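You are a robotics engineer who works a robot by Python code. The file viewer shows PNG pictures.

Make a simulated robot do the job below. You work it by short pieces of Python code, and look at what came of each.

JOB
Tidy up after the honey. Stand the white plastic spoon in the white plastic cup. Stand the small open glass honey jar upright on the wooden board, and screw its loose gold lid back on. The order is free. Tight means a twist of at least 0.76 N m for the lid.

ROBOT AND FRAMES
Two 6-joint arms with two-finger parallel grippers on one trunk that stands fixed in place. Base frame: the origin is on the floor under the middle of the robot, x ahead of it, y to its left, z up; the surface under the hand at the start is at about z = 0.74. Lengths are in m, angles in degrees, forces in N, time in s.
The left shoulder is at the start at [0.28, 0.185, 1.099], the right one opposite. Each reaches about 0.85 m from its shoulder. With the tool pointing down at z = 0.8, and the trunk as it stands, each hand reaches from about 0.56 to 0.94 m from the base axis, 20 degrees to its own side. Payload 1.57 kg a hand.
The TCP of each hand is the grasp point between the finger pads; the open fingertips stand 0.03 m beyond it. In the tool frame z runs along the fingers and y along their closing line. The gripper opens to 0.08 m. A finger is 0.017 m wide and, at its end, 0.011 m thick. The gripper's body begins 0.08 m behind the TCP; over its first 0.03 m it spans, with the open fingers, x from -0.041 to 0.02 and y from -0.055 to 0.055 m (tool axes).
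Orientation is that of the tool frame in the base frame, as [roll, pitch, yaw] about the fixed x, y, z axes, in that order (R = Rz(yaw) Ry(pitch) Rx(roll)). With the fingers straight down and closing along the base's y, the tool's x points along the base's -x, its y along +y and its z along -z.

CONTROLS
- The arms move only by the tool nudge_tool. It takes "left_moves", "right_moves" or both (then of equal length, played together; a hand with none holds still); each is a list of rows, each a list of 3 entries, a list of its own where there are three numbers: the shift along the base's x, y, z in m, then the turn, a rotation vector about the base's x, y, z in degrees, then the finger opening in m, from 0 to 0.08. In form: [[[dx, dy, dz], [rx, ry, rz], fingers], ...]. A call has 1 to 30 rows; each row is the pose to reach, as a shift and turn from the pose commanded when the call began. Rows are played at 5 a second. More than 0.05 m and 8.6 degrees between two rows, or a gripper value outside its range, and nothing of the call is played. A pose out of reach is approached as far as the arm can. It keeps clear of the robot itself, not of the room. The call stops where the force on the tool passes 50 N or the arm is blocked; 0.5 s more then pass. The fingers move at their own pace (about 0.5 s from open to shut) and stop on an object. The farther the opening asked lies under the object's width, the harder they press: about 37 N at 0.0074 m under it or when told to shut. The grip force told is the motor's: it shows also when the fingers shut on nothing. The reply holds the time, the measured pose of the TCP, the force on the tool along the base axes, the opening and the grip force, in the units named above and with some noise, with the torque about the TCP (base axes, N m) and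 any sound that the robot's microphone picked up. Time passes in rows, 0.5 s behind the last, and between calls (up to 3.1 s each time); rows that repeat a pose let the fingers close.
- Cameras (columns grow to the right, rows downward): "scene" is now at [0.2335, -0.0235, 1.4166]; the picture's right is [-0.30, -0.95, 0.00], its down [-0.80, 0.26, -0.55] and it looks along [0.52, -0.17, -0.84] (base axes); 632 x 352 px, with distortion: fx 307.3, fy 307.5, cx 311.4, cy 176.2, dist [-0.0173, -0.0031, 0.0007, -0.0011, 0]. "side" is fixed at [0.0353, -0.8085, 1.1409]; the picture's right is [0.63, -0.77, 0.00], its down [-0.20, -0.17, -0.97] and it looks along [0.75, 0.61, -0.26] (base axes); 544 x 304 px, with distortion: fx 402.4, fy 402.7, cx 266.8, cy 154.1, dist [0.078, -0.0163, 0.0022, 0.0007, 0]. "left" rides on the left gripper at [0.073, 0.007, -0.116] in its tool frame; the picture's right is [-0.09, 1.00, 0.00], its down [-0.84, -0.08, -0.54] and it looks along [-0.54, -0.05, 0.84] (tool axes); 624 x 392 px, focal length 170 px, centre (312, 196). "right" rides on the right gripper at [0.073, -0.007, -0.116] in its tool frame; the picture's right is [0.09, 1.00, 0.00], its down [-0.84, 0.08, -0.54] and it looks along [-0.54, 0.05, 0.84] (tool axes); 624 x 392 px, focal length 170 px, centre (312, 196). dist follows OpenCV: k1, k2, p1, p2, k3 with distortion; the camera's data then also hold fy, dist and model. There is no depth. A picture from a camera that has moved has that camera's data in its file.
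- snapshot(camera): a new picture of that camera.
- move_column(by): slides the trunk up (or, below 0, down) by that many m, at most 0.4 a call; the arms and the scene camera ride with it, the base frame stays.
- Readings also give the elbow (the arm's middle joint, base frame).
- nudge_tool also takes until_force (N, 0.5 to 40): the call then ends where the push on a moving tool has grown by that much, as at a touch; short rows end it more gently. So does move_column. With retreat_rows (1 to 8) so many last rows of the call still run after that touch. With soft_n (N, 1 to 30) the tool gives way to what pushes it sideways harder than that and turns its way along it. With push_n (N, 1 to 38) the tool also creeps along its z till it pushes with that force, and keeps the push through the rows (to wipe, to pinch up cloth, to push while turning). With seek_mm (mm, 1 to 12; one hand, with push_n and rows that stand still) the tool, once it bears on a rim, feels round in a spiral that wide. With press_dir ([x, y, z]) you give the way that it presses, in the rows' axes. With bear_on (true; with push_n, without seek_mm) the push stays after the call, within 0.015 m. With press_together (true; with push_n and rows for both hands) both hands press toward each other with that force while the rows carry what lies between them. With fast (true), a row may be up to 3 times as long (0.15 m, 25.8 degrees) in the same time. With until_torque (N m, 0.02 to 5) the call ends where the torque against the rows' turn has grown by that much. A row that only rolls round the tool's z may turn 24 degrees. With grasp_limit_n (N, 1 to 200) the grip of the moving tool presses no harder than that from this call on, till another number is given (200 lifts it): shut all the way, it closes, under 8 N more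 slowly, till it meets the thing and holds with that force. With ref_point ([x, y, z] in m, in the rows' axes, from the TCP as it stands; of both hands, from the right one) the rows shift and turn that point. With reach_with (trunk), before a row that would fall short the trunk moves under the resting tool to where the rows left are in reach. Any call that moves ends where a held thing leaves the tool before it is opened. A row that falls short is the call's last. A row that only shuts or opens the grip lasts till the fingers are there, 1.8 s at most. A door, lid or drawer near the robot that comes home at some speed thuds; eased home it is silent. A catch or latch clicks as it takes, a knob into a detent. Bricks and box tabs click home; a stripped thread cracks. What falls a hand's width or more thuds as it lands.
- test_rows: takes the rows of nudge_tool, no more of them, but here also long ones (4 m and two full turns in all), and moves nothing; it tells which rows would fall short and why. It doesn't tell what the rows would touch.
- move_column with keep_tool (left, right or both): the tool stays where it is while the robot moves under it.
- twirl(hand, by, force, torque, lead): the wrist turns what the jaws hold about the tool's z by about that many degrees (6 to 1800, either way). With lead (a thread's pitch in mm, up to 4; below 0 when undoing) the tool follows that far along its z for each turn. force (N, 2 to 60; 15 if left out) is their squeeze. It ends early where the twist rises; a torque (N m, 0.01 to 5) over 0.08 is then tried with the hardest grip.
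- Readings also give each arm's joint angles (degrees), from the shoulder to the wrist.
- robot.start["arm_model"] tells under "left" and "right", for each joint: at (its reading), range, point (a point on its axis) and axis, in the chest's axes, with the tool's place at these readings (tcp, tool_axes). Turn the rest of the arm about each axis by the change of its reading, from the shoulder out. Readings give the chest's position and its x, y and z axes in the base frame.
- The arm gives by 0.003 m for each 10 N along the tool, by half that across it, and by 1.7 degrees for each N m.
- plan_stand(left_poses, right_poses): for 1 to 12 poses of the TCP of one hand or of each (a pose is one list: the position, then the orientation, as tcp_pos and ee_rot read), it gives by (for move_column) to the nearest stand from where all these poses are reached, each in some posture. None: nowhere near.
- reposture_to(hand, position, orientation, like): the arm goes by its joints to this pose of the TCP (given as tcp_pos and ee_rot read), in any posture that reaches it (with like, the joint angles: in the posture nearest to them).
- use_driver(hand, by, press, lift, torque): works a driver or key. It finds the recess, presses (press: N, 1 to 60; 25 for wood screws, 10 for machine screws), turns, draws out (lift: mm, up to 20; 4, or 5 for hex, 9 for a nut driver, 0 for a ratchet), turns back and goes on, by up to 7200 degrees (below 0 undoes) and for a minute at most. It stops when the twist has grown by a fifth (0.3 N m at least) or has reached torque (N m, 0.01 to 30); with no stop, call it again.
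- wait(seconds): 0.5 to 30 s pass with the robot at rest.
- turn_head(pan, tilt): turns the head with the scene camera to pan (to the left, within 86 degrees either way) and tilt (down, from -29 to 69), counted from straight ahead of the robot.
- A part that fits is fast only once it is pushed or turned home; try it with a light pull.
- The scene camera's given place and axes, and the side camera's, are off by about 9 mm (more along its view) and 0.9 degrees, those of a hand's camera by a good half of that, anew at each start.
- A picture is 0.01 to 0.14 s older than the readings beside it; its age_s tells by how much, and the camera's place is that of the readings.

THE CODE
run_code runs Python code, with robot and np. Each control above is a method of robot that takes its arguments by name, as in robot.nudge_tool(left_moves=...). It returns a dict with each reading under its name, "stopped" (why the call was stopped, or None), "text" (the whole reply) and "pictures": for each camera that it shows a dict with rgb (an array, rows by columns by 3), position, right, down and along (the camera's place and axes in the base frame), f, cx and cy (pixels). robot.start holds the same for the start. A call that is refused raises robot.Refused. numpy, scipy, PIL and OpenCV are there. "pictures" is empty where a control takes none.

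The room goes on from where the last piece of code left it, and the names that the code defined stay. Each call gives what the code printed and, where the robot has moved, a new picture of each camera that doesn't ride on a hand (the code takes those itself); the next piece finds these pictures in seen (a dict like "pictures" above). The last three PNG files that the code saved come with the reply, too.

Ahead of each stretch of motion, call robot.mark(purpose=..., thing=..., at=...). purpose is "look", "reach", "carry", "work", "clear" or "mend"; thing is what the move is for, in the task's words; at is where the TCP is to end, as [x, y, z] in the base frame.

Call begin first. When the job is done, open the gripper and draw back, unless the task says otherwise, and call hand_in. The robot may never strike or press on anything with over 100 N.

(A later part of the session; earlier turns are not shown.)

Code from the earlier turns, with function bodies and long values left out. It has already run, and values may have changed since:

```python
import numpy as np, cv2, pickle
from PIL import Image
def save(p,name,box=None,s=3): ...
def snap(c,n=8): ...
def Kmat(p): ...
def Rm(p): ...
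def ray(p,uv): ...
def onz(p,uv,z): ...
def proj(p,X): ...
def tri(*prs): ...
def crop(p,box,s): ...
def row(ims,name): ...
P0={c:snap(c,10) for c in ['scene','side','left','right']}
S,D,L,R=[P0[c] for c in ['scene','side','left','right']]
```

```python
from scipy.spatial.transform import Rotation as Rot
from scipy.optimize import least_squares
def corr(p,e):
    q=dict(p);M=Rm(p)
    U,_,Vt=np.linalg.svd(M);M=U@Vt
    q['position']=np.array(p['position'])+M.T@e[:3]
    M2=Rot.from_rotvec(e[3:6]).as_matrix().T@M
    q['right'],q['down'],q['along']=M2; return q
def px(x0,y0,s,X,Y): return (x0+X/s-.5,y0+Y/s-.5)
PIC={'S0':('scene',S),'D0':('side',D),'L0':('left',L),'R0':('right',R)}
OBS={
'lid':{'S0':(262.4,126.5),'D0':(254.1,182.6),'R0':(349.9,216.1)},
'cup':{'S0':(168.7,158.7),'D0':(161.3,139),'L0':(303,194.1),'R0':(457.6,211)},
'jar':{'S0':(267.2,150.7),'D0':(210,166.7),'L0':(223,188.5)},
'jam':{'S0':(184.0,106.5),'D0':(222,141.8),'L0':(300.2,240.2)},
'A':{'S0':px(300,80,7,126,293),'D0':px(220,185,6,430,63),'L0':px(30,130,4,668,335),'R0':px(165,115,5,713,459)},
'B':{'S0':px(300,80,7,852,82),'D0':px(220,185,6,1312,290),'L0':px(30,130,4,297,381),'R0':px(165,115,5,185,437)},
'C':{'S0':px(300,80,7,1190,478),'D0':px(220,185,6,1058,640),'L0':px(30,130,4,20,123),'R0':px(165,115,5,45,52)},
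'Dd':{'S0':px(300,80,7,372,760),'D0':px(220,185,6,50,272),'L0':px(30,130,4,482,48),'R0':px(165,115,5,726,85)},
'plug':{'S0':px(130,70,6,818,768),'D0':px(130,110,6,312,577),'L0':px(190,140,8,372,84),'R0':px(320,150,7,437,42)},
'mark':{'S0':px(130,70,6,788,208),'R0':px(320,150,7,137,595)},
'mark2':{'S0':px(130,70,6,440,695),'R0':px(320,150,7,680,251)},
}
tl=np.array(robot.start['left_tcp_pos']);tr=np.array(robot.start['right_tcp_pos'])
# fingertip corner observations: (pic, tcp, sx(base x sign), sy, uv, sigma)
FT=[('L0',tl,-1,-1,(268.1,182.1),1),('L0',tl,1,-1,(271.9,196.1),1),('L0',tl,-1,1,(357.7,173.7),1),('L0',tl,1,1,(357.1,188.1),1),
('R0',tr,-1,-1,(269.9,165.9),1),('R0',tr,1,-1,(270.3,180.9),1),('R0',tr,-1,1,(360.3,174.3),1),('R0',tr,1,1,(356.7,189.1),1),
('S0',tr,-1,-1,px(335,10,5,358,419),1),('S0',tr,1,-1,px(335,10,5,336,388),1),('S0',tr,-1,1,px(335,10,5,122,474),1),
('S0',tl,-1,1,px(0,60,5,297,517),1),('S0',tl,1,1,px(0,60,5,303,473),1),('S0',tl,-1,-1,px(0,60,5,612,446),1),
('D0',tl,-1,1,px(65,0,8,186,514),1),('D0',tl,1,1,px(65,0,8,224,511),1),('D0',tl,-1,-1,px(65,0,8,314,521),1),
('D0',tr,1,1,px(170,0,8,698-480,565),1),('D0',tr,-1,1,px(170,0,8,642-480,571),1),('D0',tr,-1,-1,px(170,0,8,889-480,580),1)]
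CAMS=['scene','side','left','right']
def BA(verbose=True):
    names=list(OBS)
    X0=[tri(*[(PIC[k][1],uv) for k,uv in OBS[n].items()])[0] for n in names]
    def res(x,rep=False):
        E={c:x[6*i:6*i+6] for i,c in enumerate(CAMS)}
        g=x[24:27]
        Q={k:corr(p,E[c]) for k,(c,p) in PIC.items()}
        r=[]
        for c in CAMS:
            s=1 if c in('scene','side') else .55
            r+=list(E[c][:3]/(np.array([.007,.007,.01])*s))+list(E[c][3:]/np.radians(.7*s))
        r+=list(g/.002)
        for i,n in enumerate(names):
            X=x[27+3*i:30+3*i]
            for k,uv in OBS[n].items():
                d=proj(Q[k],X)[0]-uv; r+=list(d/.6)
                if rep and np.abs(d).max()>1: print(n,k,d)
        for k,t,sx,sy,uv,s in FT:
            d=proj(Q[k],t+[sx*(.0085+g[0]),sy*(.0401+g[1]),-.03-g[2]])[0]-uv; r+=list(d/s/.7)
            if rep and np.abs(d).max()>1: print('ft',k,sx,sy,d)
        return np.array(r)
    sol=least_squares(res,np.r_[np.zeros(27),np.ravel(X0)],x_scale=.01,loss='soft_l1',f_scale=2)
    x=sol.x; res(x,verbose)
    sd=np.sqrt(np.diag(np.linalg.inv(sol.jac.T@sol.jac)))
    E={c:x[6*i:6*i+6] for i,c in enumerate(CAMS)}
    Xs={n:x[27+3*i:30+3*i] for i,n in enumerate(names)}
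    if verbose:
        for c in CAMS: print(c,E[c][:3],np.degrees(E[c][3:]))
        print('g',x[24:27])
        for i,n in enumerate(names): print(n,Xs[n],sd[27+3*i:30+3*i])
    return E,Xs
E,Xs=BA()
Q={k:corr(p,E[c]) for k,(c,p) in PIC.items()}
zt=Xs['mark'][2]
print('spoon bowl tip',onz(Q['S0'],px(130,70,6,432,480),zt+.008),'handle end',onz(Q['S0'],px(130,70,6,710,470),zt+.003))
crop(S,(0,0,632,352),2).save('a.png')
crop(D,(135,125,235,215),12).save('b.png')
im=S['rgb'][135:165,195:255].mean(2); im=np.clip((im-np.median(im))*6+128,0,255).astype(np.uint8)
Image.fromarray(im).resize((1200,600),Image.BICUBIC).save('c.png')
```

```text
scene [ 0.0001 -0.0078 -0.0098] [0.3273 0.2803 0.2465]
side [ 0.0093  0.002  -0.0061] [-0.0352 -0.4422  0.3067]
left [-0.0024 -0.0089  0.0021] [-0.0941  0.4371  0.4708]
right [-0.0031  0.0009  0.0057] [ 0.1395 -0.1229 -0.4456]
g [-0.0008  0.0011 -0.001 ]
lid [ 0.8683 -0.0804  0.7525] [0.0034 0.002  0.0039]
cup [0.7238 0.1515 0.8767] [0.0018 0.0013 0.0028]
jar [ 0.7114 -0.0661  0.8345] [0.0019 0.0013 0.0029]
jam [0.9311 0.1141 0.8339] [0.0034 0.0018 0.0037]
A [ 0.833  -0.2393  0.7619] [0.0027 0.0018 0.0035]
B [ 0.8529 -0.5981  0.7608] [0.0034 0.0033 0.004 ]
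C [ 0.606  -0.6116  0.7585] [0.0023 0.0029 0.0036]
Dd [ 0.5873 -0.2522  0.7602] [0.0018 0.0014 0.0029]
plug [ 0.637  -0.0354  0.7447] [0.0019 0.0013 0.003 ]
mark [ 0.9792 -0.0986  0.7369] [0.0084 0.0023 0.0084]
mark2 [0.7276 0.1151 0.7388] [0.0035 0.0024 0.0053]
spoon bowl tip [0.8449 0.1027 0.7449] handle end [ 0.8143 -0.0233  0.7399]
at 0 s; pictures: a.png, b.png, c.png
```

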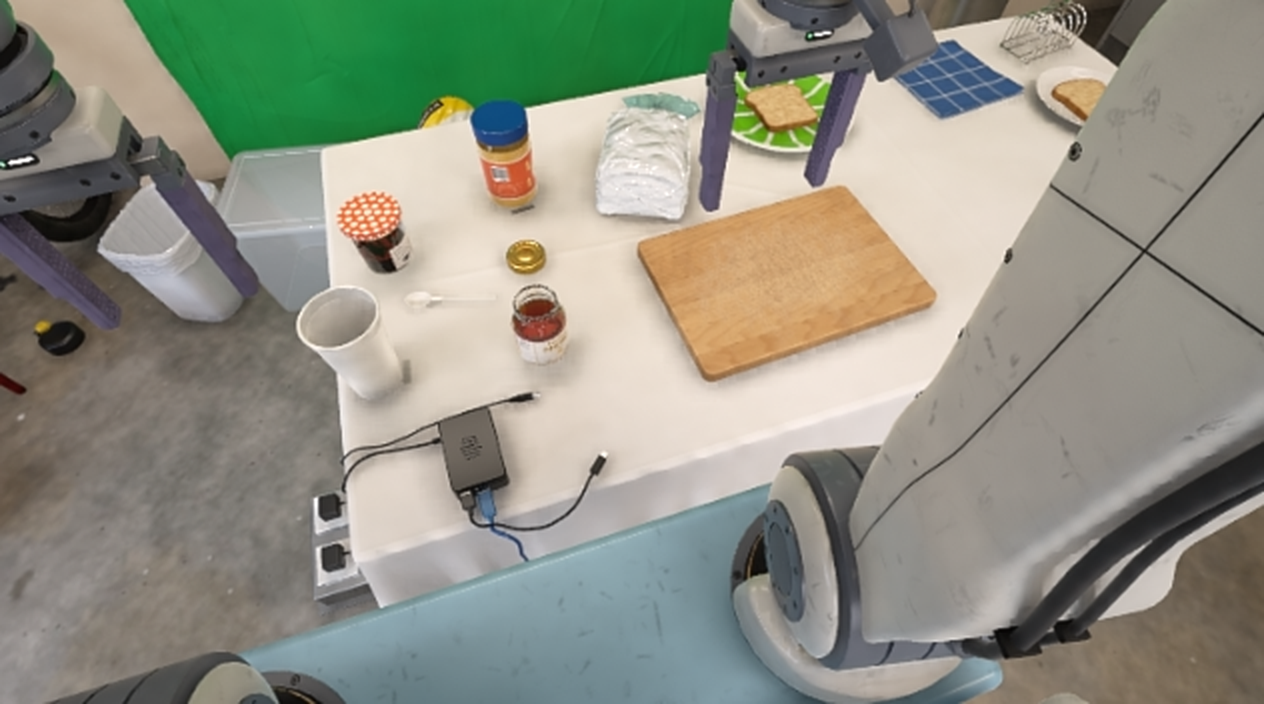

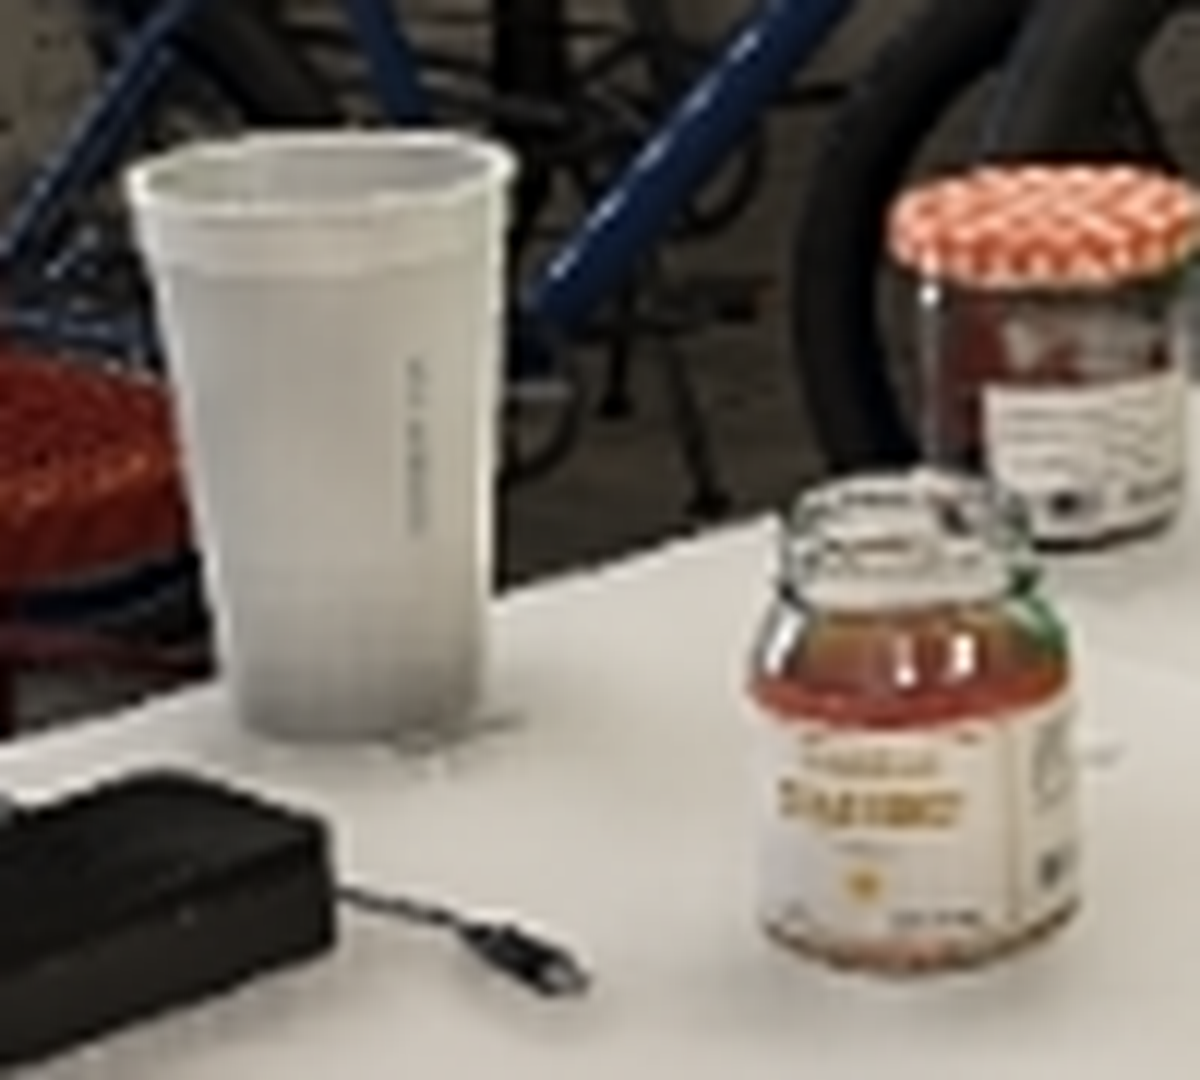

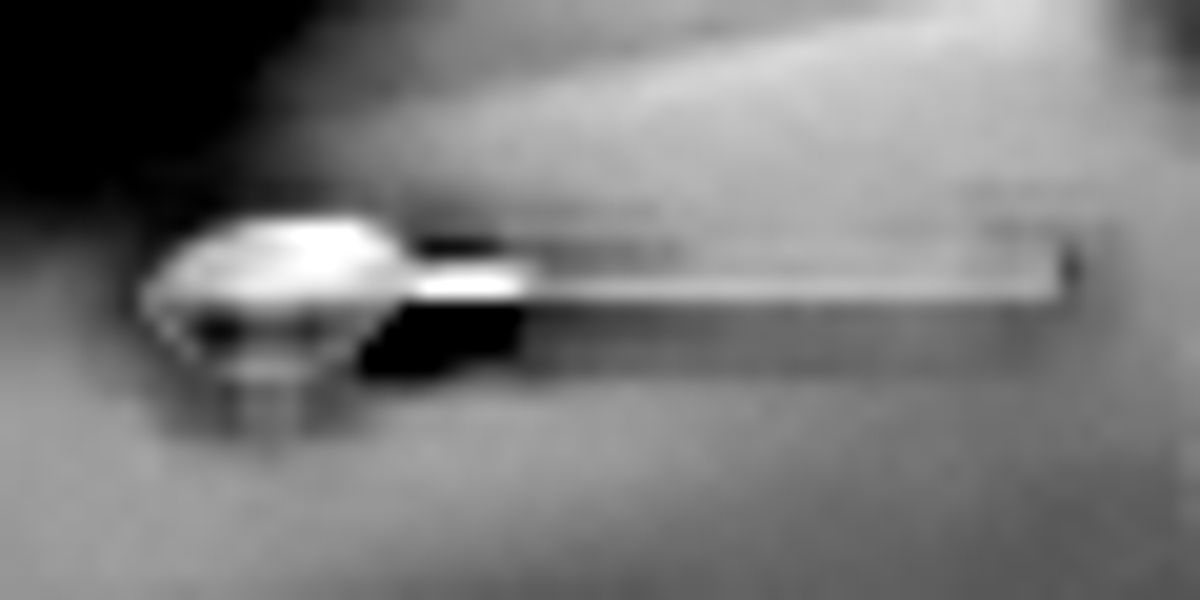

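```python
from PIL import ImageDraw
def circ(c,r,n=72):
    a=np.linspace(0,2*np.pi,n); return np.c_[c[0]+r*np.cos(a),c[1]+r*np.sin(a),np.full(n,c[2])]
def over(p,box,s,curves,col=(0,255,255)):
    im=crop(p,box,s);d=ImageDraw.Draw(im)
    for C in curves:
        u=(proj(p,C)+.5-np.array(box[:2]))*s
        if len(u)==1: d.ellipse([u[0,0]-2,u[0,1]-2,u[0,0]+2,u[0,1]+2],fill=(255,0,0))
        else: d.line([tuple(a) for a in u],fill=col,width=1)
    return im
j=Xs['jar'];l=Xs['lid'];c=Xs['cup']
cv=[circ(j,.025),circ([*j[:2],.796],.034),circ([*j[:2],.745],.034),circ(l,.028),circ([*l[:2],.74],.028),circ(c,.045),circ([*c[:2],.74],.029)]
over(Q['D0'],(135,125,275,215),10,cv).save('a.png')
over(Q['S0'],(140,110,295,210),9,cv).save('b.png')
AM=robot.start['arm_model']
CH=np.array(robot.start['chest position'])
def fk(h,q,ch=None,full=False):
    m=AM[h];ch=CH if ch is None else ch
    Rr=np.eye(3);t=np.zeros(3);pts=[]
    for i in range(7):
        a=np.array(m['axis'][i]);p=np.array(m['point'][i])
        pts.append(Rr@p+t+ch)
        if i==2: continue
        Ri=Rot.from_rotvec(a/np.linalg.norm(a)*np.radians(q[i]-m['at'][i])).as_matrix()
        t=t+Rr@(p-Ri@p);Rr=Rr@Ri
    T=Rr@np.array(m['tcp'])+t+ch;A=Rr@np.array(m['tool_axes']).T
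    return (T,A,pts) if full else (T,A)
def ik(h,pos,Rt,q0,ch=None):
    idx=[0,1,3,4,5,6];rg=np.array(AM[h]['range'])[idx]
    def f(x):
        q=np.zeros(7);q[idx]=x;T,A=fk(h,q,ch)
        return np.r_[(T-pos)*100,Rot.from_matrix(A@Rt.T).as_rotvec()*20]
    s=least_squares(f,np.clip(np.array(q0,float)[idx],rg[:,0]+.01,rg[:,1]-.01),bounds=(rg[:,0],rg[:,1]))
    q=np.zeros(7);q[idx]=s.x;return q,float(np.linalg.norm(s.fun))
Rdown=np.diag([-1.,1,-1])
def Rz(a): return Rot.from_euler('z',a,degrees=True).as_matrix()
def Ry(a): return Rot.from_euler('y',a,degrees=True).as_matrix()
def tool(az,dip,roll=0): # fingers point toward azimuth az, dip below horizontal; roll 0 = camera under/behind
    return Rz(az)@Ry(-(90-dip))@Rdown@Rz(roll)
ql=robot.start['left_joint angles'];qr=robot.start['right_joint angles']
for pos in ([.711,-.066,.775],[.68,-.32,.795]):
  for az in (-30,-45,-60,-75):
    for dip in (15,30,40):
        o=[]
        for roll,q0 in ((0,[-30,70,100,0,-60,0]),(180,[-30,70,100,0,-60,160]),(180,[-30,70,100,0,-60,-160]),(180,[-30,70,100,140,60,0]),(180,[-30,70,100,-140,60,0])):
            q,e=ik('left',np.array(pos),tool(az,dip,roll),q0[:2]+[0]+q0[2:])
            if e<.02:o.append((roll,q.round(0).astype(int).tolist()))
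        print(az,dip,o)
for az in (-150,-90,0,90,150):
    print('lid',az,ik('right',np.array([.868,-.08,.773]),tool(az,90),[0,80,0,30,0,60,-az]))
```

```text
-30 15 [(0, [-30, 80, 0, 117, 0, -91, 0])]
-30 30 [(0, [-30, 70, 0, 121, 0, -70, 0])]
-30 40 [(0, [-30, 64, 0, 120, 0, -54, 0])]
-45 15 [(0, [-19, 79, 0, 115, -25, -88, -6]), (180, [-19, 79, 0, 115, 155, 88, -6])]
-45 30 [(0, [-21, 69, 0, 119, -22, -67, -4]), (180, [-21, 69, 0, 119, 158, 67, -4])]
-45 40 [(0, [-23, 64, 0, 118, -22, -52, -1]), (180, [-23, 64, 0, 118, 158, 52, -1])]
-60 15 [(0, [-11, 79, 0, 108, -48, -80, -5]), (180, [-11, 79, 0, 108, 132, 80, -5])]
-60 30 [(0, [-14, 70, 0, 113, -45, -62, -2]), (180, [-14, 70, 0, 113, 135, 62, -2])]
-60 40 [(0, [-16, 64, 0, 113, -45, -48, 2]), (180, [-16, 64, 0, 113, 135, 48, 2])]
-75 15 [(0, [-6, 80, 0, 98, -69, -74, 2]), (180, [-6, 80, 0, 98, 111, 74, 2])]
-75 30 [(0, [-9, 71, 0, 104, -69, -58, 6]), (180, [-9, 71, 0, 104, 111, 58, 6])]
-75 40 [(0, [-12, 66, 0, 105, -70, -46, 11]), (180, [-12, 66, 0, 105, -70, -46, -169]), (180, [-12, 66, 0, 105, 110, 46, 11])]
-30 15 [(0, [-62, 80, 0, 83, 36, -61, -10]), (180, [-62, 80, 0, 83, 36, -61, 170]), (180, [-62, 80, 0, 83, -144, 61, -10])]
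-30 30 [(0, [-60, 73, 0, 85, 41, -42, -17]), (180, [-60, 73, 0, 85, 41, -42, 163]), (180, [-60, 73, 0, 85, -139, 42, -17])]
-30 40 [(0, [-59, 70, 0, 83, 52, -28, -29]), (180, [-59, 69, 0, 83, 52, -28, 151]), (180, [-59, 70, 0, 83, -128, 28, -29])]
-45 15 [(0, [-55, 79, 0, 89, 11, -62, -2])]
-45 30 [(0, [-54, 71, 0, 90, 12, -41, -5])]
-45 40 [(0, [-54, 68, 0, 87, 16, -26, -9]), (180, [-54, 68, 0, 87, 16, -26, 171]), (180, [-54, 68, 0, 87, -164, 26, -9])]
-60 15 [(0, [-47, 79, 0, 88, -14, -62, 3])]
-60 30 [(0, [-48, 71, 0, 89, -16, -41, 6]), (180, [-48, 71, 0, 89, 164, 41, 6])]
-60 40 [(0, [-49, 68, 0, 87, -21, -26, 11]), (180, [-49, 68, 0, 87, -21, -26, -169]), (180, [-49, 68, 0, 87, 159, 26, 11])]
-75 15 [(0, [-41, 80, 0, 82, -39, -61, 11]), (180, [-41, 80, 0, 82, -39, -61, -168]), (180, [-41, 80, 0, 82, 141, 61, 11])]
-75 30 [(0, [-42, 73, 0, 84, -45, -42, 19]), (180, [-42, 73, 0, 84, -45, -42, -161]), (180, [-42, 73, 0, 84, 135, 42, 19])]
-75 40 [(0, [-44, 70, 0, 82, -56, -29, 31]), (180, [-44, 70, 0, 82, -56, -29, -149]), (180, [-44, 70, 0, 82, 124, 29, 31])]
lid -150 (array([-10.1563,  80.4143,   0.    ,  40.7571,   0.0077,  58.8254,
       160.1566]), 1.0057481334794944e-11)
lid -90 (array([-10.1543,  80.4149,   0.    ,  40.7557,   0.0077,  58.8262,
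       100.1545]), 9.38348169070949e-12)
lid 0 (array([-10.1537,  80.4253,   0.    ,  40.7325,   0.0077,  58.839 ,
        10.154 ]), 8.405465848940672e-12)
lid 90 (array([-10.1567,  80.4272,   0.    ,  40.7283,   0.0077,  58.8413,
       -79.8431]), 8.101700837445004e-12)
lid 150 (array([ -10.1575,   80.4204,    0.    ,   40.7434,    0.0077,   58.833 ,
       -139.8422]), 9.180314255372016e-12)
at 0 s; pictures: a.png, b.png
```

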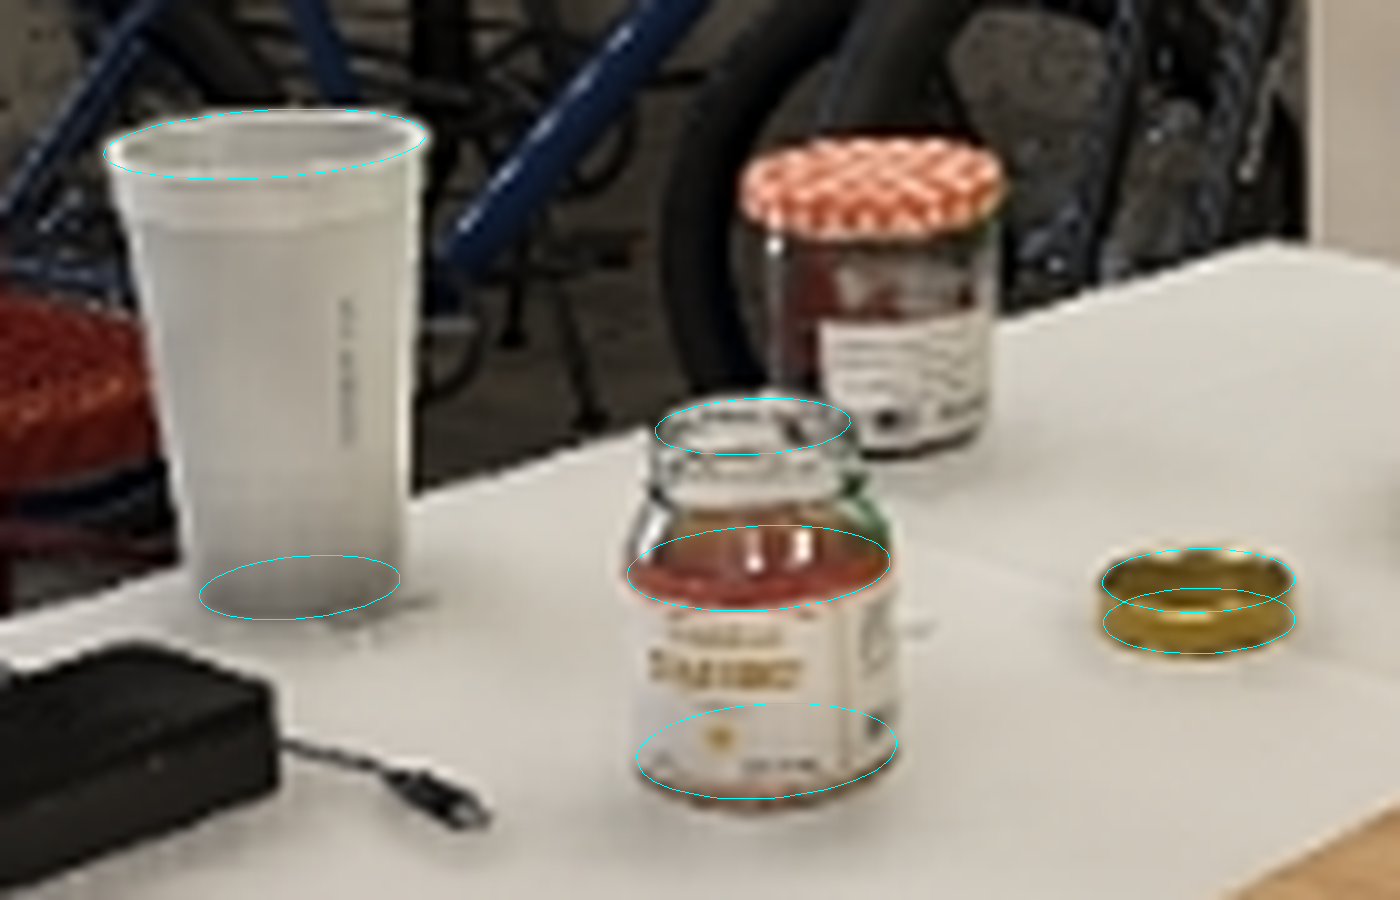

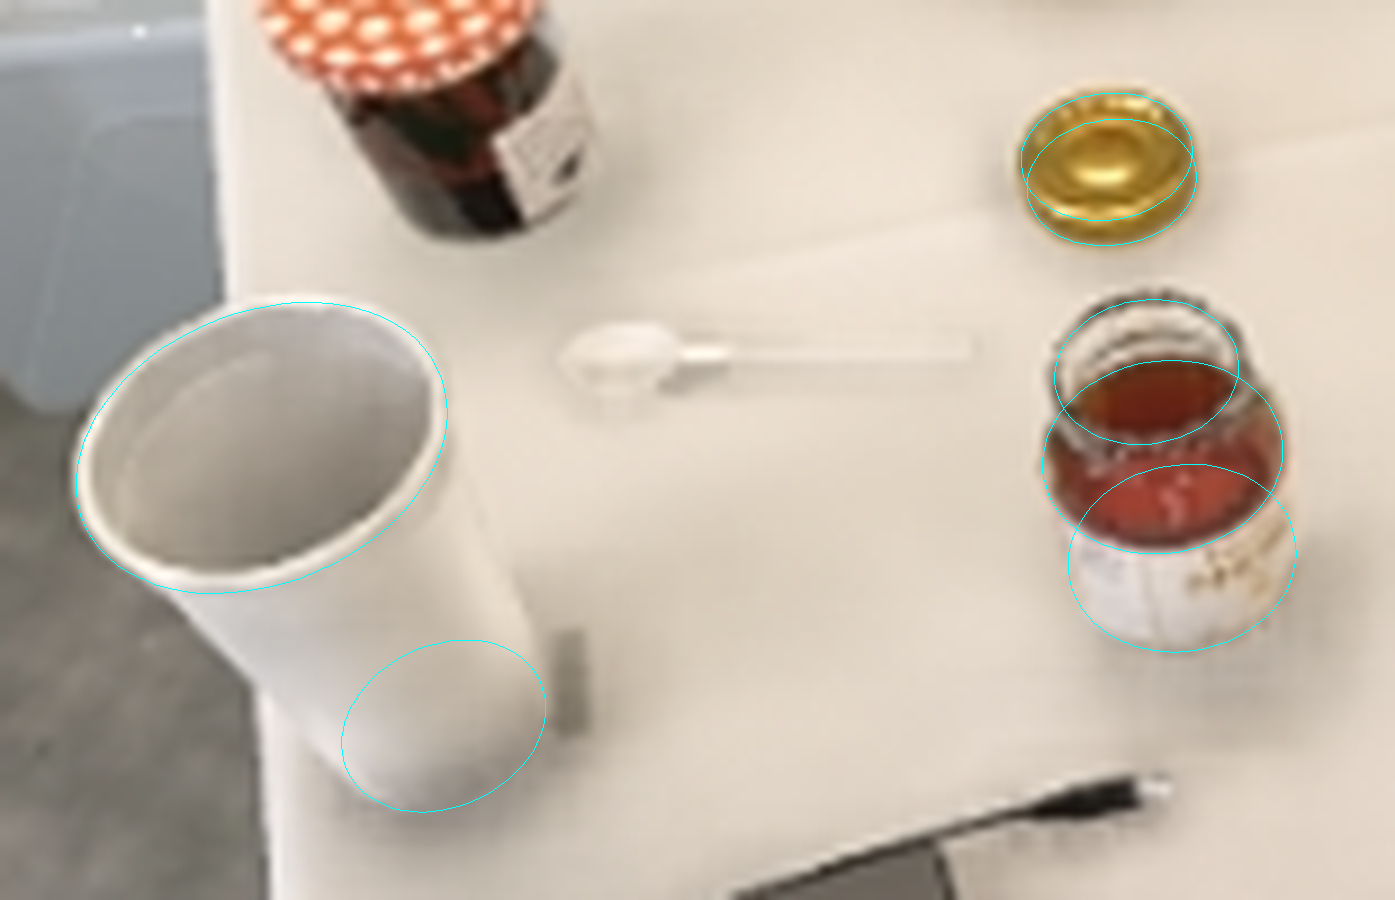

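```python
from scipy.spatial.transform import Slerp
from scipy.interpolate import CubicSpline
for a,b in (((220,209.5),(273.5,144)),((244,203),(252,145.8)),((254,239),(241.5,109)),((226,246),(266,104.5))):
    print('hub',tri((Q['S0'],a),(Q['L0'],b)))
ST={'r':robot.start}
def pose(h):
    r=ST['r'];return np.array(r[h+'_tcp_pos']),Rot.from_euler('xyz',r[h+'_ee_rot'],degrees=True).as_matrix()
CMD={h:pose(h) for h in('left','right')}
def torows(h,poses,ws):
    p0,R0=CMD[h]
    if np.isscalar(ws): ws=[ws]*len(poses)
    return [[(p-p0).tolist(),np.degrees(Rot.from_matrix(Rr@R0.T).as_rotvec()).tolist(),float(w)] for (p,Rr),w in zip(poses,ws)]
def retime(f,vs=.035,va=7.5,nmin=3):
    s=np.linspace(0,1,200);ps=[f(a) for a in s]
    d=[max(np.linalg.norm(b[0]-a[0])/vs,np.degrees(Rot.from_matrix(b[1]@a[1].T).magnitude())/va) for a,b in zip(ps,ps[1:])]
    cum=np.r_[0,np.cumsum(d)];T=cum[-1]
    n=nmin
    while True:
        w=np.minimum(1,np.minimum(np.arange(1,n+1)/2.2,np.arange(n,0,-1)/3.2))
        if w.sum()>=T:break
        n+=1
    ss=np.interp(np.cumsum(w)/w.sum()*T,cum,s);ss[-1]=1
    return [f(a) for a in ss],ss
def bez(pts,s):
    pts=[np.array(p,float) for p in pts]
    while len(pts)>1: pts=[a*(1-s)+b*s for a,b in zip(pts,pts[1:])]
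    return pts[0]
def curve(h,ctrl,R1=None,rs=(0,1)):
    p0,R0=CMD[h];R1=R0 if R1 is None else R1
    rv=Rot.from_matrix(R1@R0.T).as_rotvec()
    return lambda s:(bez([p0]+list(ctrl),s),Rot.from_rotvec(rv*np.clip((s-rs[0])/(rs[1]-rs[0]),0,1)).as_matrix()@R0)
def show(r,hs=('left','right')):
    print('t',r.get('time'),'stopped',r['stopped'])
    for h in hs: print(h,*[f"{k}={r[h+'_'+k]}" for k in('tcp_pos','ee_rot','wrist_force','ft_torque','width','gripper_force','joint angles')])
    print({k:v for k,v in r.items() if not k.startswith(('left_','right_')) and k not in('text','pictures','time','stopped','chest axes','head pan, tilt','trunk travel left (down, up)')})
def play(h,poses,ws,**kw):
    r=robot.nudge_tool(**{h+'_moves':torows(h,poses,ws)},**kw);ST['r']=r
    CMD[h]=poses[-1] if (r['stopped'] is None and 'push_n' not in kw and 'soft_n' not in kw) else pose(h)
    show(r);return r
JAR=Xs['jar'].copy();CUP=Xs['cup'].copy();LID=Xs['lid'].copy()
RJ=tool(-52,22,180)
gJ=np.array([JAR[0],JAR[1],.781])-.01*RJ[:,2]
pre=gJ-.07*RJ[:,2]+[0,0,.02]
qg=ik('left',gJ,RJ,[-20,75,0,110,140,70,0]);qp=ik('left',pre,RJ,qg[0]);print(gJ,pre,qg,qp)
def handpts(p,Rr,w=.08):
    pts=[[sx*.0085,sy*(w/2+t),z] for sx in(-1,1) for sy in(-1,1) for t in (0,.013) for z in(.03,0,-.04)]
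    pts+=[[x,y,z] for x in(-.041,.02) for y in(-.06,0,.06) for z in(-.08,-.11,-.13)]
    pts+=[[.09,0,-.116],[.1,0,-.14]]+[[x,y,z] for x,y in((.045,0),(-.045,0),(0,.045),(0,-.045)) for z in(-.17,-.225,-.26)]
    return p+np.array(pts)@Rr.T
def cyl(pts,c,r):
    dr=np.linalg.norm(pts[:,:2]-c[:2],axis=1)-r;dz=pts[:,2]-c[2]
    return np.min(np.where((dr<0)&(dz<0),np.maximum(dr,dz),np.hypot(np.maximum(dr,0),np.maximum(dz,0))))
q0=ik('left',*CMD['left'],ql)[0]
f=lambda s:fk('left',q0+(qp[0]-q0)*s)
poses,ss=retime(f,.04,8)
for p,Rr in poses:
    hp=handpts(p,Rr);print(p,Rr[:,2],'cup %.3f jar %.3f zmin %.3f'%(cyl(hp,CUP,.046),cyl(hp,JAR,.035),hp[:,2].min()))
print(len(poses));print(robot.test_rows(left_moves=torows('left',poses,.08))['text'])
```

```text
hub (array([0.6252, 0.079 , 0.7669]), [0.0006, 0.0006])
hub (array([0.6238, 0.0204, 0.7684]), [0.0006, 0.0006])
hub (array([0.5336, 0.0167, 0.754 ]), [0.0013, 0.0013])
hub (array([0.5305, 0.081 , 0.7643]), [0.0007, 0.0007])
[ 0.7057 -0.0588  0.7847] [ 0.6657 -0.0076  0.831 ] (array([-14.8841,  72.7701,   0.    , 117.404 , 144.8214,  76.2241,
        -6.2957]), 1.3437859516316466e-12) (array([ -6.19  ,  65.2983,   0.    , 132.3049, 137.6437,  80.6985,
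       -12.6886]), 1.1298351429741201e-10)
[0.5774 0.1743 1.1124] [-0.0387 -0.0506 -0.998 ] cup 0.228 jar 0.314 zmin 1.079
[0.5723 0.1508 1.0959] [-0.1095 -0.1481 -0.9829] cup 0.212 jar 0.294 zmin 1.058
[0.5668 0.1251 1.0807] [-0.1802 -0.2542 -0.9502] cup 0.198 jar 0.276 zmin 1.038
[0.562  0.0998 1.0685] [-0.2406 -0.3579 -0.9022] cup 0.192 jar 0.262 zmin 1.022
[0.5586 0.0753 1.0586] [-0.2883 -0.4576 -0.8411] cup 0.192 jar 0.251 zmin 1.009
[0.5569 0.0519 1.0507] [-0.321  -0.5522 -0.7695] cup 0.198 jar 0.241 zmin 1.000
[0.5573 0.03   1.0443] [-0.3369 -0.6403 -0.6903] cup 0.193 jar 0.233 zmin 0.993
[0.5601 0.0098 1.0385] [-0.3349 -0.7206 -0.6071] cup 0.182 jar 0.225 zmin 0.988
[ 0.5653 -0.0084  1.0327] [-0.3145 -0.7919 -0.5234] cup 0.175 jar 0.216 zmin 0.984
[ 0.5729 -0.0242  1.0263] [-0.2758 -0.853  -0.443 ] cup 0.170 jar 0.206 zmin 0.980
[ 0.5826 -0.0373  1.0184] [-0.2198 -0.9028 -0.3696] cup 0.161 jar 0.195 zmin 0.976
[ 0.5941 -0.0476  1.0086] [-0.1484 -0.9402 -0.3067] cup 0.152 jar 0.182 zmin 0.970
[ 0.6069 -0.0547  0.9961] [-0.0639 -0.9642 -0.2572] cup 0.132 jar 0.165 zmin 0.958
[ 0.6202 -0.0585  0.9806] [ 0.0304 -0.9742 -0.2237] cup 0.114 jar 0.145 zmin 0.942
[ 0.6332 -0.0587  0.9619] [ 0.1308 -0.9694 -0.2078] cup 0.095 jar 0.123 zmin 0.925
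[ 0.6452 -0.0553  0.94  ] [ 0.2331 -0.9494 -0.2103] cup 0.069 jar 0.098 zmin 0.907
[ 0.6551 -0.0482  0.915 ] [ 0.333  -0.9142 -0.2308] cup 0.046 jar 0.070 zmin 0.887
[ 0.6623 -0.0374  0.8874] [ 0.4264 -0.8639 -0.2682] cup 0.032 jar 0.039 zmin 0.866
[ 0.6658 -0.024   0.8597] [ 0.5045 -0.8034 -0.3163] cup 0.035 jar 0.011 zmin 0.841
[ 0.6662 -0.0134  0.8406] [ 0.5502 -0.7562 -0.3542] cup 0.038 jar 0.017 zmin 0.822
[ 0.6657 -0.0076  0.831 ] [ 0.5708 -0.7306 -0.3746] cup 0.038 jar 0.024 zmin 0.812
21
every row is in reach
at 0 s; pictures: scene, side
```

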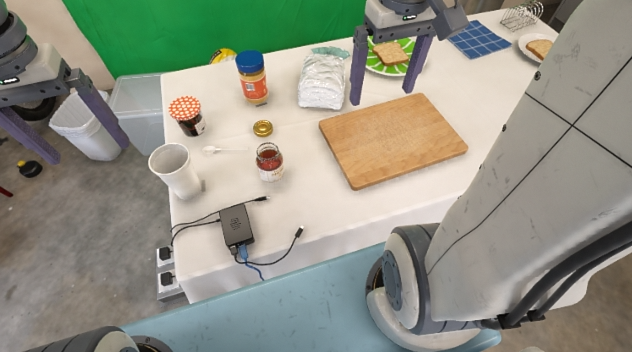

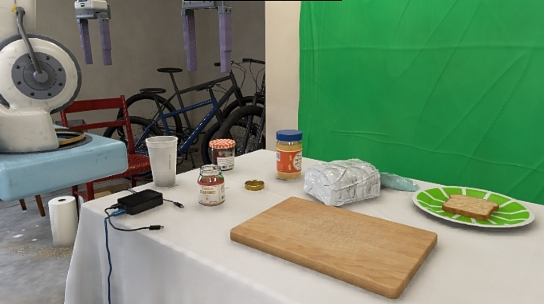

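```python
RJ=tool(-50,23,180)
gJ=np.array([JAR[0],JAR[1],.781])-.01*RJ[:,2]
pre=gJ-.065*RJ[:,2]+[0,0,.04]
def check(h,poses,w=.08,q=None,obs=None):
    q=ST['r'][h+'_joint angles'] if q is None else q
    ch=np.array(ST['r']['chest position'])
    for p,Rr in poses:
        q,e=ik(h,p,Rr,q,ch);hp=handpts(p,Rr,w)
        print(p,q.round(0).astype(int),'e%.2f cup %.3f jar %.3f zmin %.3f'%(e,cyl(hp,CUP,.046),cyl(hp,JAR,.035),hp[:,2].min()))
    return q
poses,ss=retime(curve('left',[[.60,.06,1.0],pre],RJ,(0,.92)),.04,8.2)
check('left',poses)
print(len(poses));print(robot.test_rows(left_moves=torows('left',poses,.08))['text'])
```

```text
[0.5809 0.18   1.1158] [  1  -2   0 116   2  67   1] e0.00 cup 0.228 jar 0.317 zmin 1.084
[0.583  0.1682 1.104 ] [  1   0   0 117   7  66   5] e0.00 cup 0.218 jar 0.302 zmin 1.069
[0.5856 0.1555 1.0909] [  2   2   0 117  12  65   8] e0.00 cup 0.204 jar 0.286 zmin 1.052
[0.5885 0.1431 1.0777] [  3   4   0 119  17  63  10] e0.00 cup 0.191 jar 0.270 zmin 1.036
[0.5916 0.131  1.0643] [  4   7   0 120  23  61  12] e0.00 cup 0.178 jar 0.254 zmin 1.020
[0.595  0.1191 1.0508] [  5   9   0 122  29  58  13] e0.00 cup 0.166 jar 0.238 zmin 1.005
[0.5986 0.1076 1.0371] [  6  11   0 124  35  56  13] e0.00 cup 0.157 jar 0.222 zmin 0.990
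[0.6025 0.0964 1.0233] [  6  13   0 126  43  54  12] e0.00 cup 0.149 jar 0.206 zmin 0.976
[0.6066 0.0854 1.0092] [  7  16   0 129  51  52  10] e0.00 cup 0.143 jar 0.191 zmin 0.962
[0.611  0.0748 0.9951] [  7  19   0 131  60  50   7] e0.00 cup 0.133 jar 0.175 zmin 0.948
[0.6157 0.0644 0.9808] [  7  22   0 133  71  49   3] e0.00 cup 0.123 jar 0.159 zmin 0.936
[0.6206 0.0543 0.9663] [  7  26   0 136  81  50  -2] e0.00 cup 0.114 jar 0.142 zmin 0.923
[0.6258 0.0445 0.9517] [  6  30   0 138  92  51  -7] e0.00 cup 0.105 jar 0.125 zmin 0.911
[0.6313 0.035  0.9369] [  5  35   0 139 103  55 -11] e0.00 cup 0.089 jar 0.108 zmin 0.900
[0.637  0.0258 0.922 ] [  3  40   0 140 113  59 -14] e0.00 cup 0.067 jar 0.092 zmin 0.889
[0.643  0.0169 0.9069] [  1  45   0 141 122  65 -15] e0.00 cup 0.049 jar 0.075 zmin 0.878
[0.6492 0.0083 0.8916] [ -2  50   0 141 131  72 -15] e0.00 cup 0.039 jar 0.059 zmin 0.867
[0.6552 0.0005 0.8772] [ -6  55   0 140 138  78 -12] e0.00 cup 0.043 jar 0.045 zmin 0.857
[ 0.6625 -0.0082  0.8604] [ -8  59   0 137 141  79 -11] e0.00 cup 0.044 jar 0.031 zmin 0.841
[ 0.667  -0.0132  0.8503] [ -9  61   0 135 142  79 -11] e0.00 cup 0.043 jar 0.023 zmin 0.831
20
every row is in reach
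at 0 s; pictures: scene, side
```

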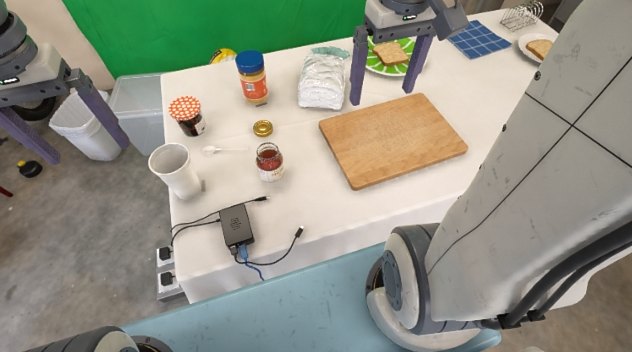

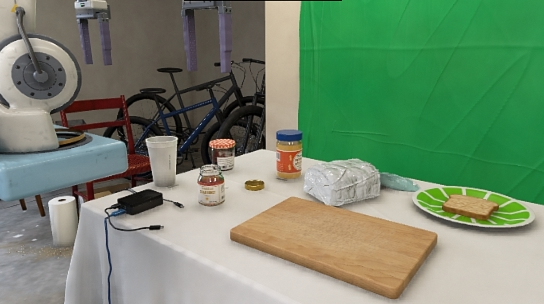

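```python
robot.mark(purpose='reach',thing='honey jar',at=gJ.tolist())
r=play('left',poses,.08)
P1={c:snap(c,6) for c in ['scene','side','left']};pose1=pose('left')
Q1={c:corr(P1[c],E[c]) for c in P1}
j=JAR
cv=[circ(j,.026),circ([*j[:2],.796],.0345),circ([*j[:2],.745],.0345),circ(LID,.029),circ([*LID[:2],.74],.029)]
over(Q1['left'],(0,0,624,392),2,[]).save('a.png')
over(Q1['left'],(230,150,400,300),7,cv).save('b.png')
```

```text
t 4.5 stopped None
left tcp_pos=[0.6666, -0.0132, 0.8493] ee_rot=[179.7, -67.1, -49.9] wrist_force=[0.0, 0.5, -0.1] ft_torque=[0.04, 0.01, 0.01] width=0.0802 gripper_force=0.2 joint angles=[-8.8, 61.2, 0.0, 135.1, 141.8, 79.7, -10.8]
right tcp_pos=[0.5572, -0.2462, 1.1215] ee_rot=[-180.0, 0.0, -179.9] wrist_force=[-0.4, -0.7, 0.8] ft_torque=[-0.01, -0.01, -0.01] width=0.0803 gripper_force=0.0 joint angles=[12.4, -5.8, 0.0, 119.1, 0.0, 66.7, -12.4]
{"left joints allow a turn about the tool's z of": [160.0, -180.0], 'chest position': [0.2798, -0.0003, 1.0986]}
at 5 s; pictures: scene, side, a.png, b.png
```

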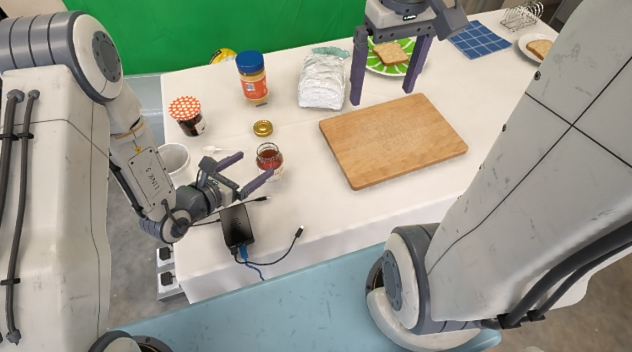

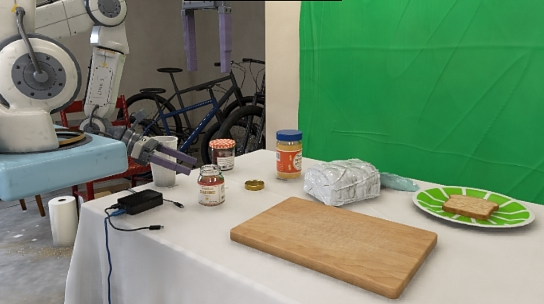

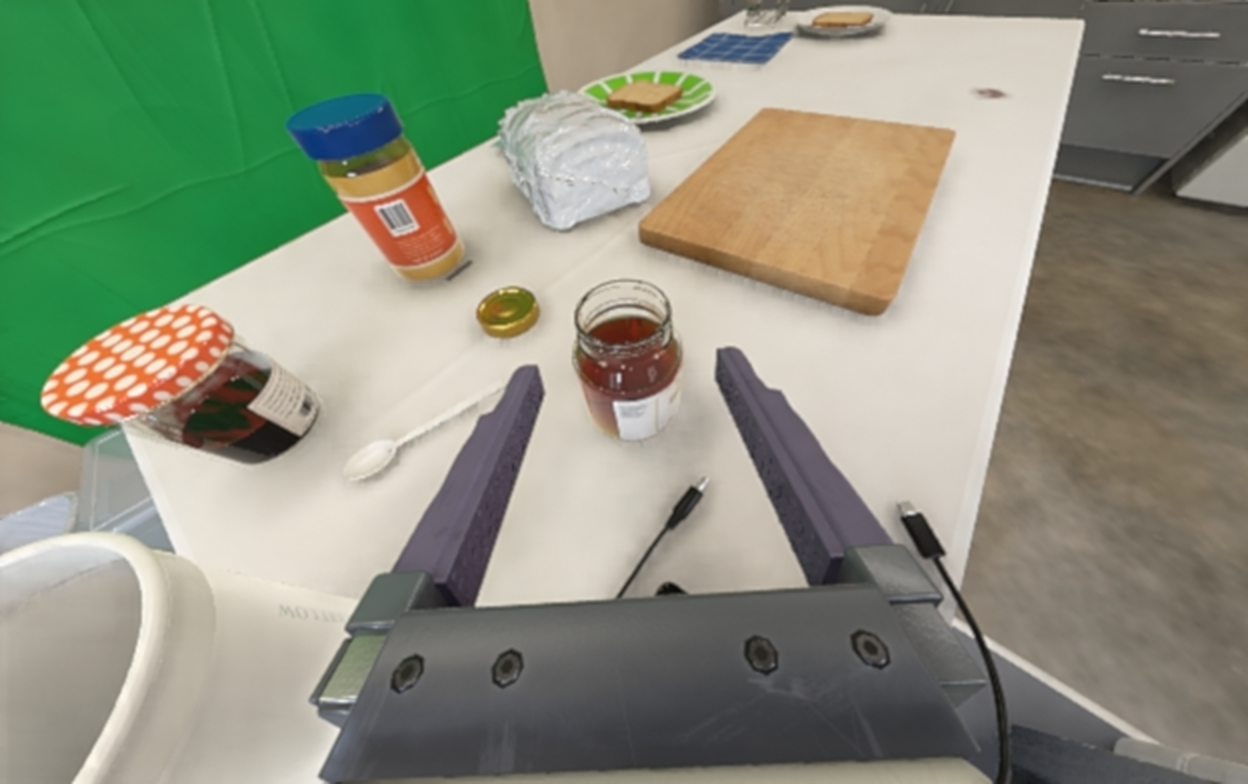

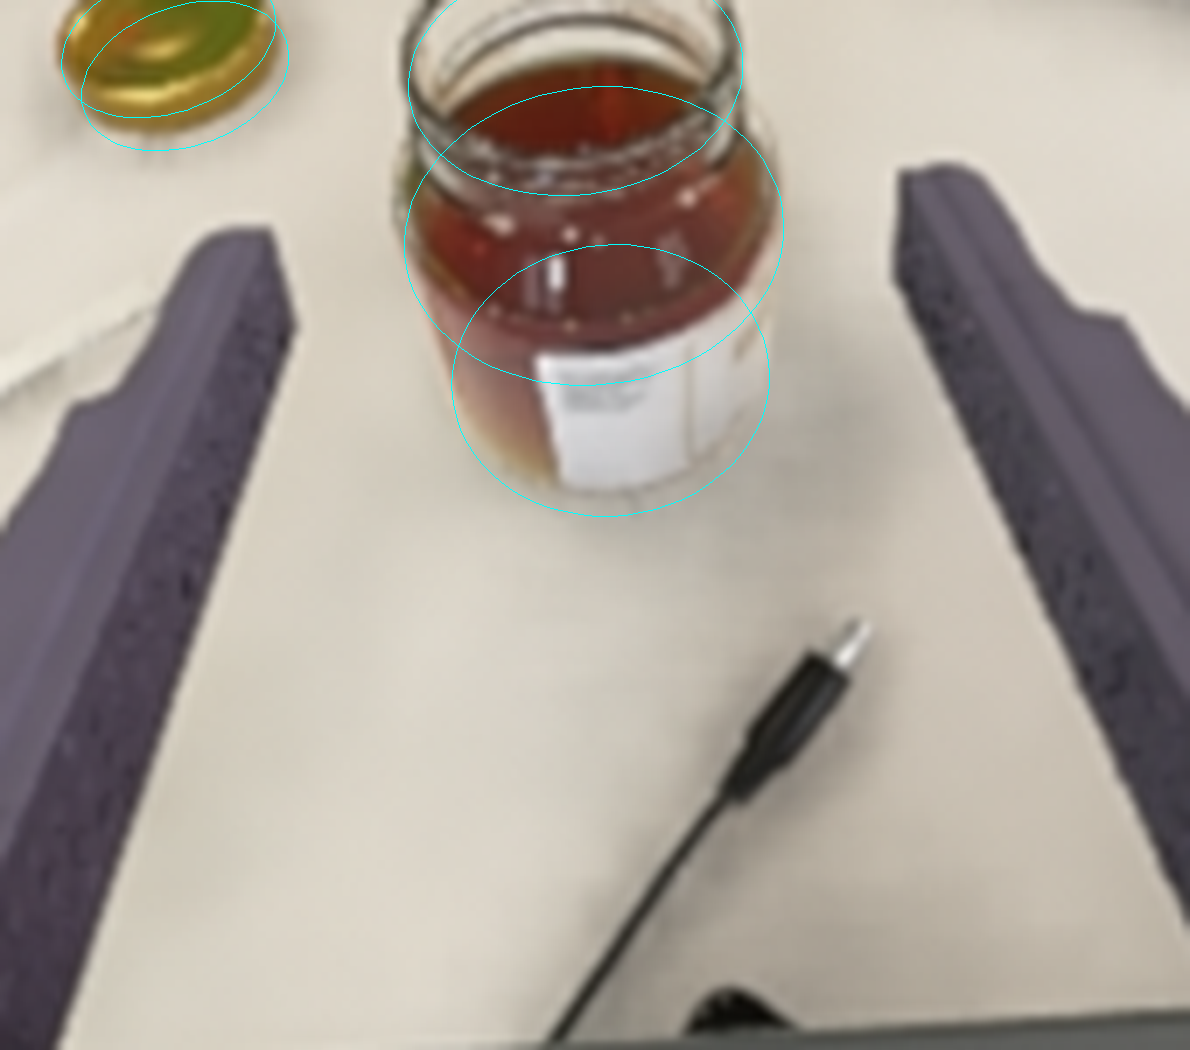

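```python
L1=P1['left']
crop(L1,(215,120,355,230),10).save('a.png')
crop(L1,(310,45,490,165),7).save('b.png')
row([crop(P1['scene'],(200,140,290,210),8),crop(P1['side'],(130,130,220,200),8)],'c.png')
T,A=pose1
print('cam in tool',A.T@(L1['position']-T),(Rm(L1)@A))
print('cam in tool0',Rdown.T@(L['position']-tl),(Rm(L)@Rdown))
print('cam in tool0 R',Rdown.T@(R['position']-tr),(Rm(R)@Rdown))
for i in range(3):
    p=robot.snapshot(camera='left')['pictures']['left'];print(p['position'],p['along'])
```

```text
cam in tool [ 0.0738  0.0066 -0.1144] [[-0.0928  0.9957  0.0016]
 [-0.8365 -0.077  -0.5425]
 [-0.54   -0.0518  0.84  ]]
cam in tool0 [ 0.0718  0.0066 -0.1172] [[-0.0922  0.9957 -0.0002]
 [-0.8364 -0.0776 -0.5427]
 [-0.5403 -0.0498  0.8399]]
cam in tool0 R [ 0.075  -0.0062 -0.1177] [[ 0.0919  0.9958 -0.0015]
 [-0.8362  0.0764 -0.543 ]
 [-0.5405  0.0512  0.8398]]
[0.6126 0.0416 0.9618] [ 0.3995 -0.4008 -0.8244]
[0.6126 0.0416 0.9618] [ 0.3995 -0.4008 -0.8244]
[0.6126 0.0416 0.9618] [ 0.3995 -0.4008 -0.8244]
at 5 s; pictures: a.png, b.png, c.png
```

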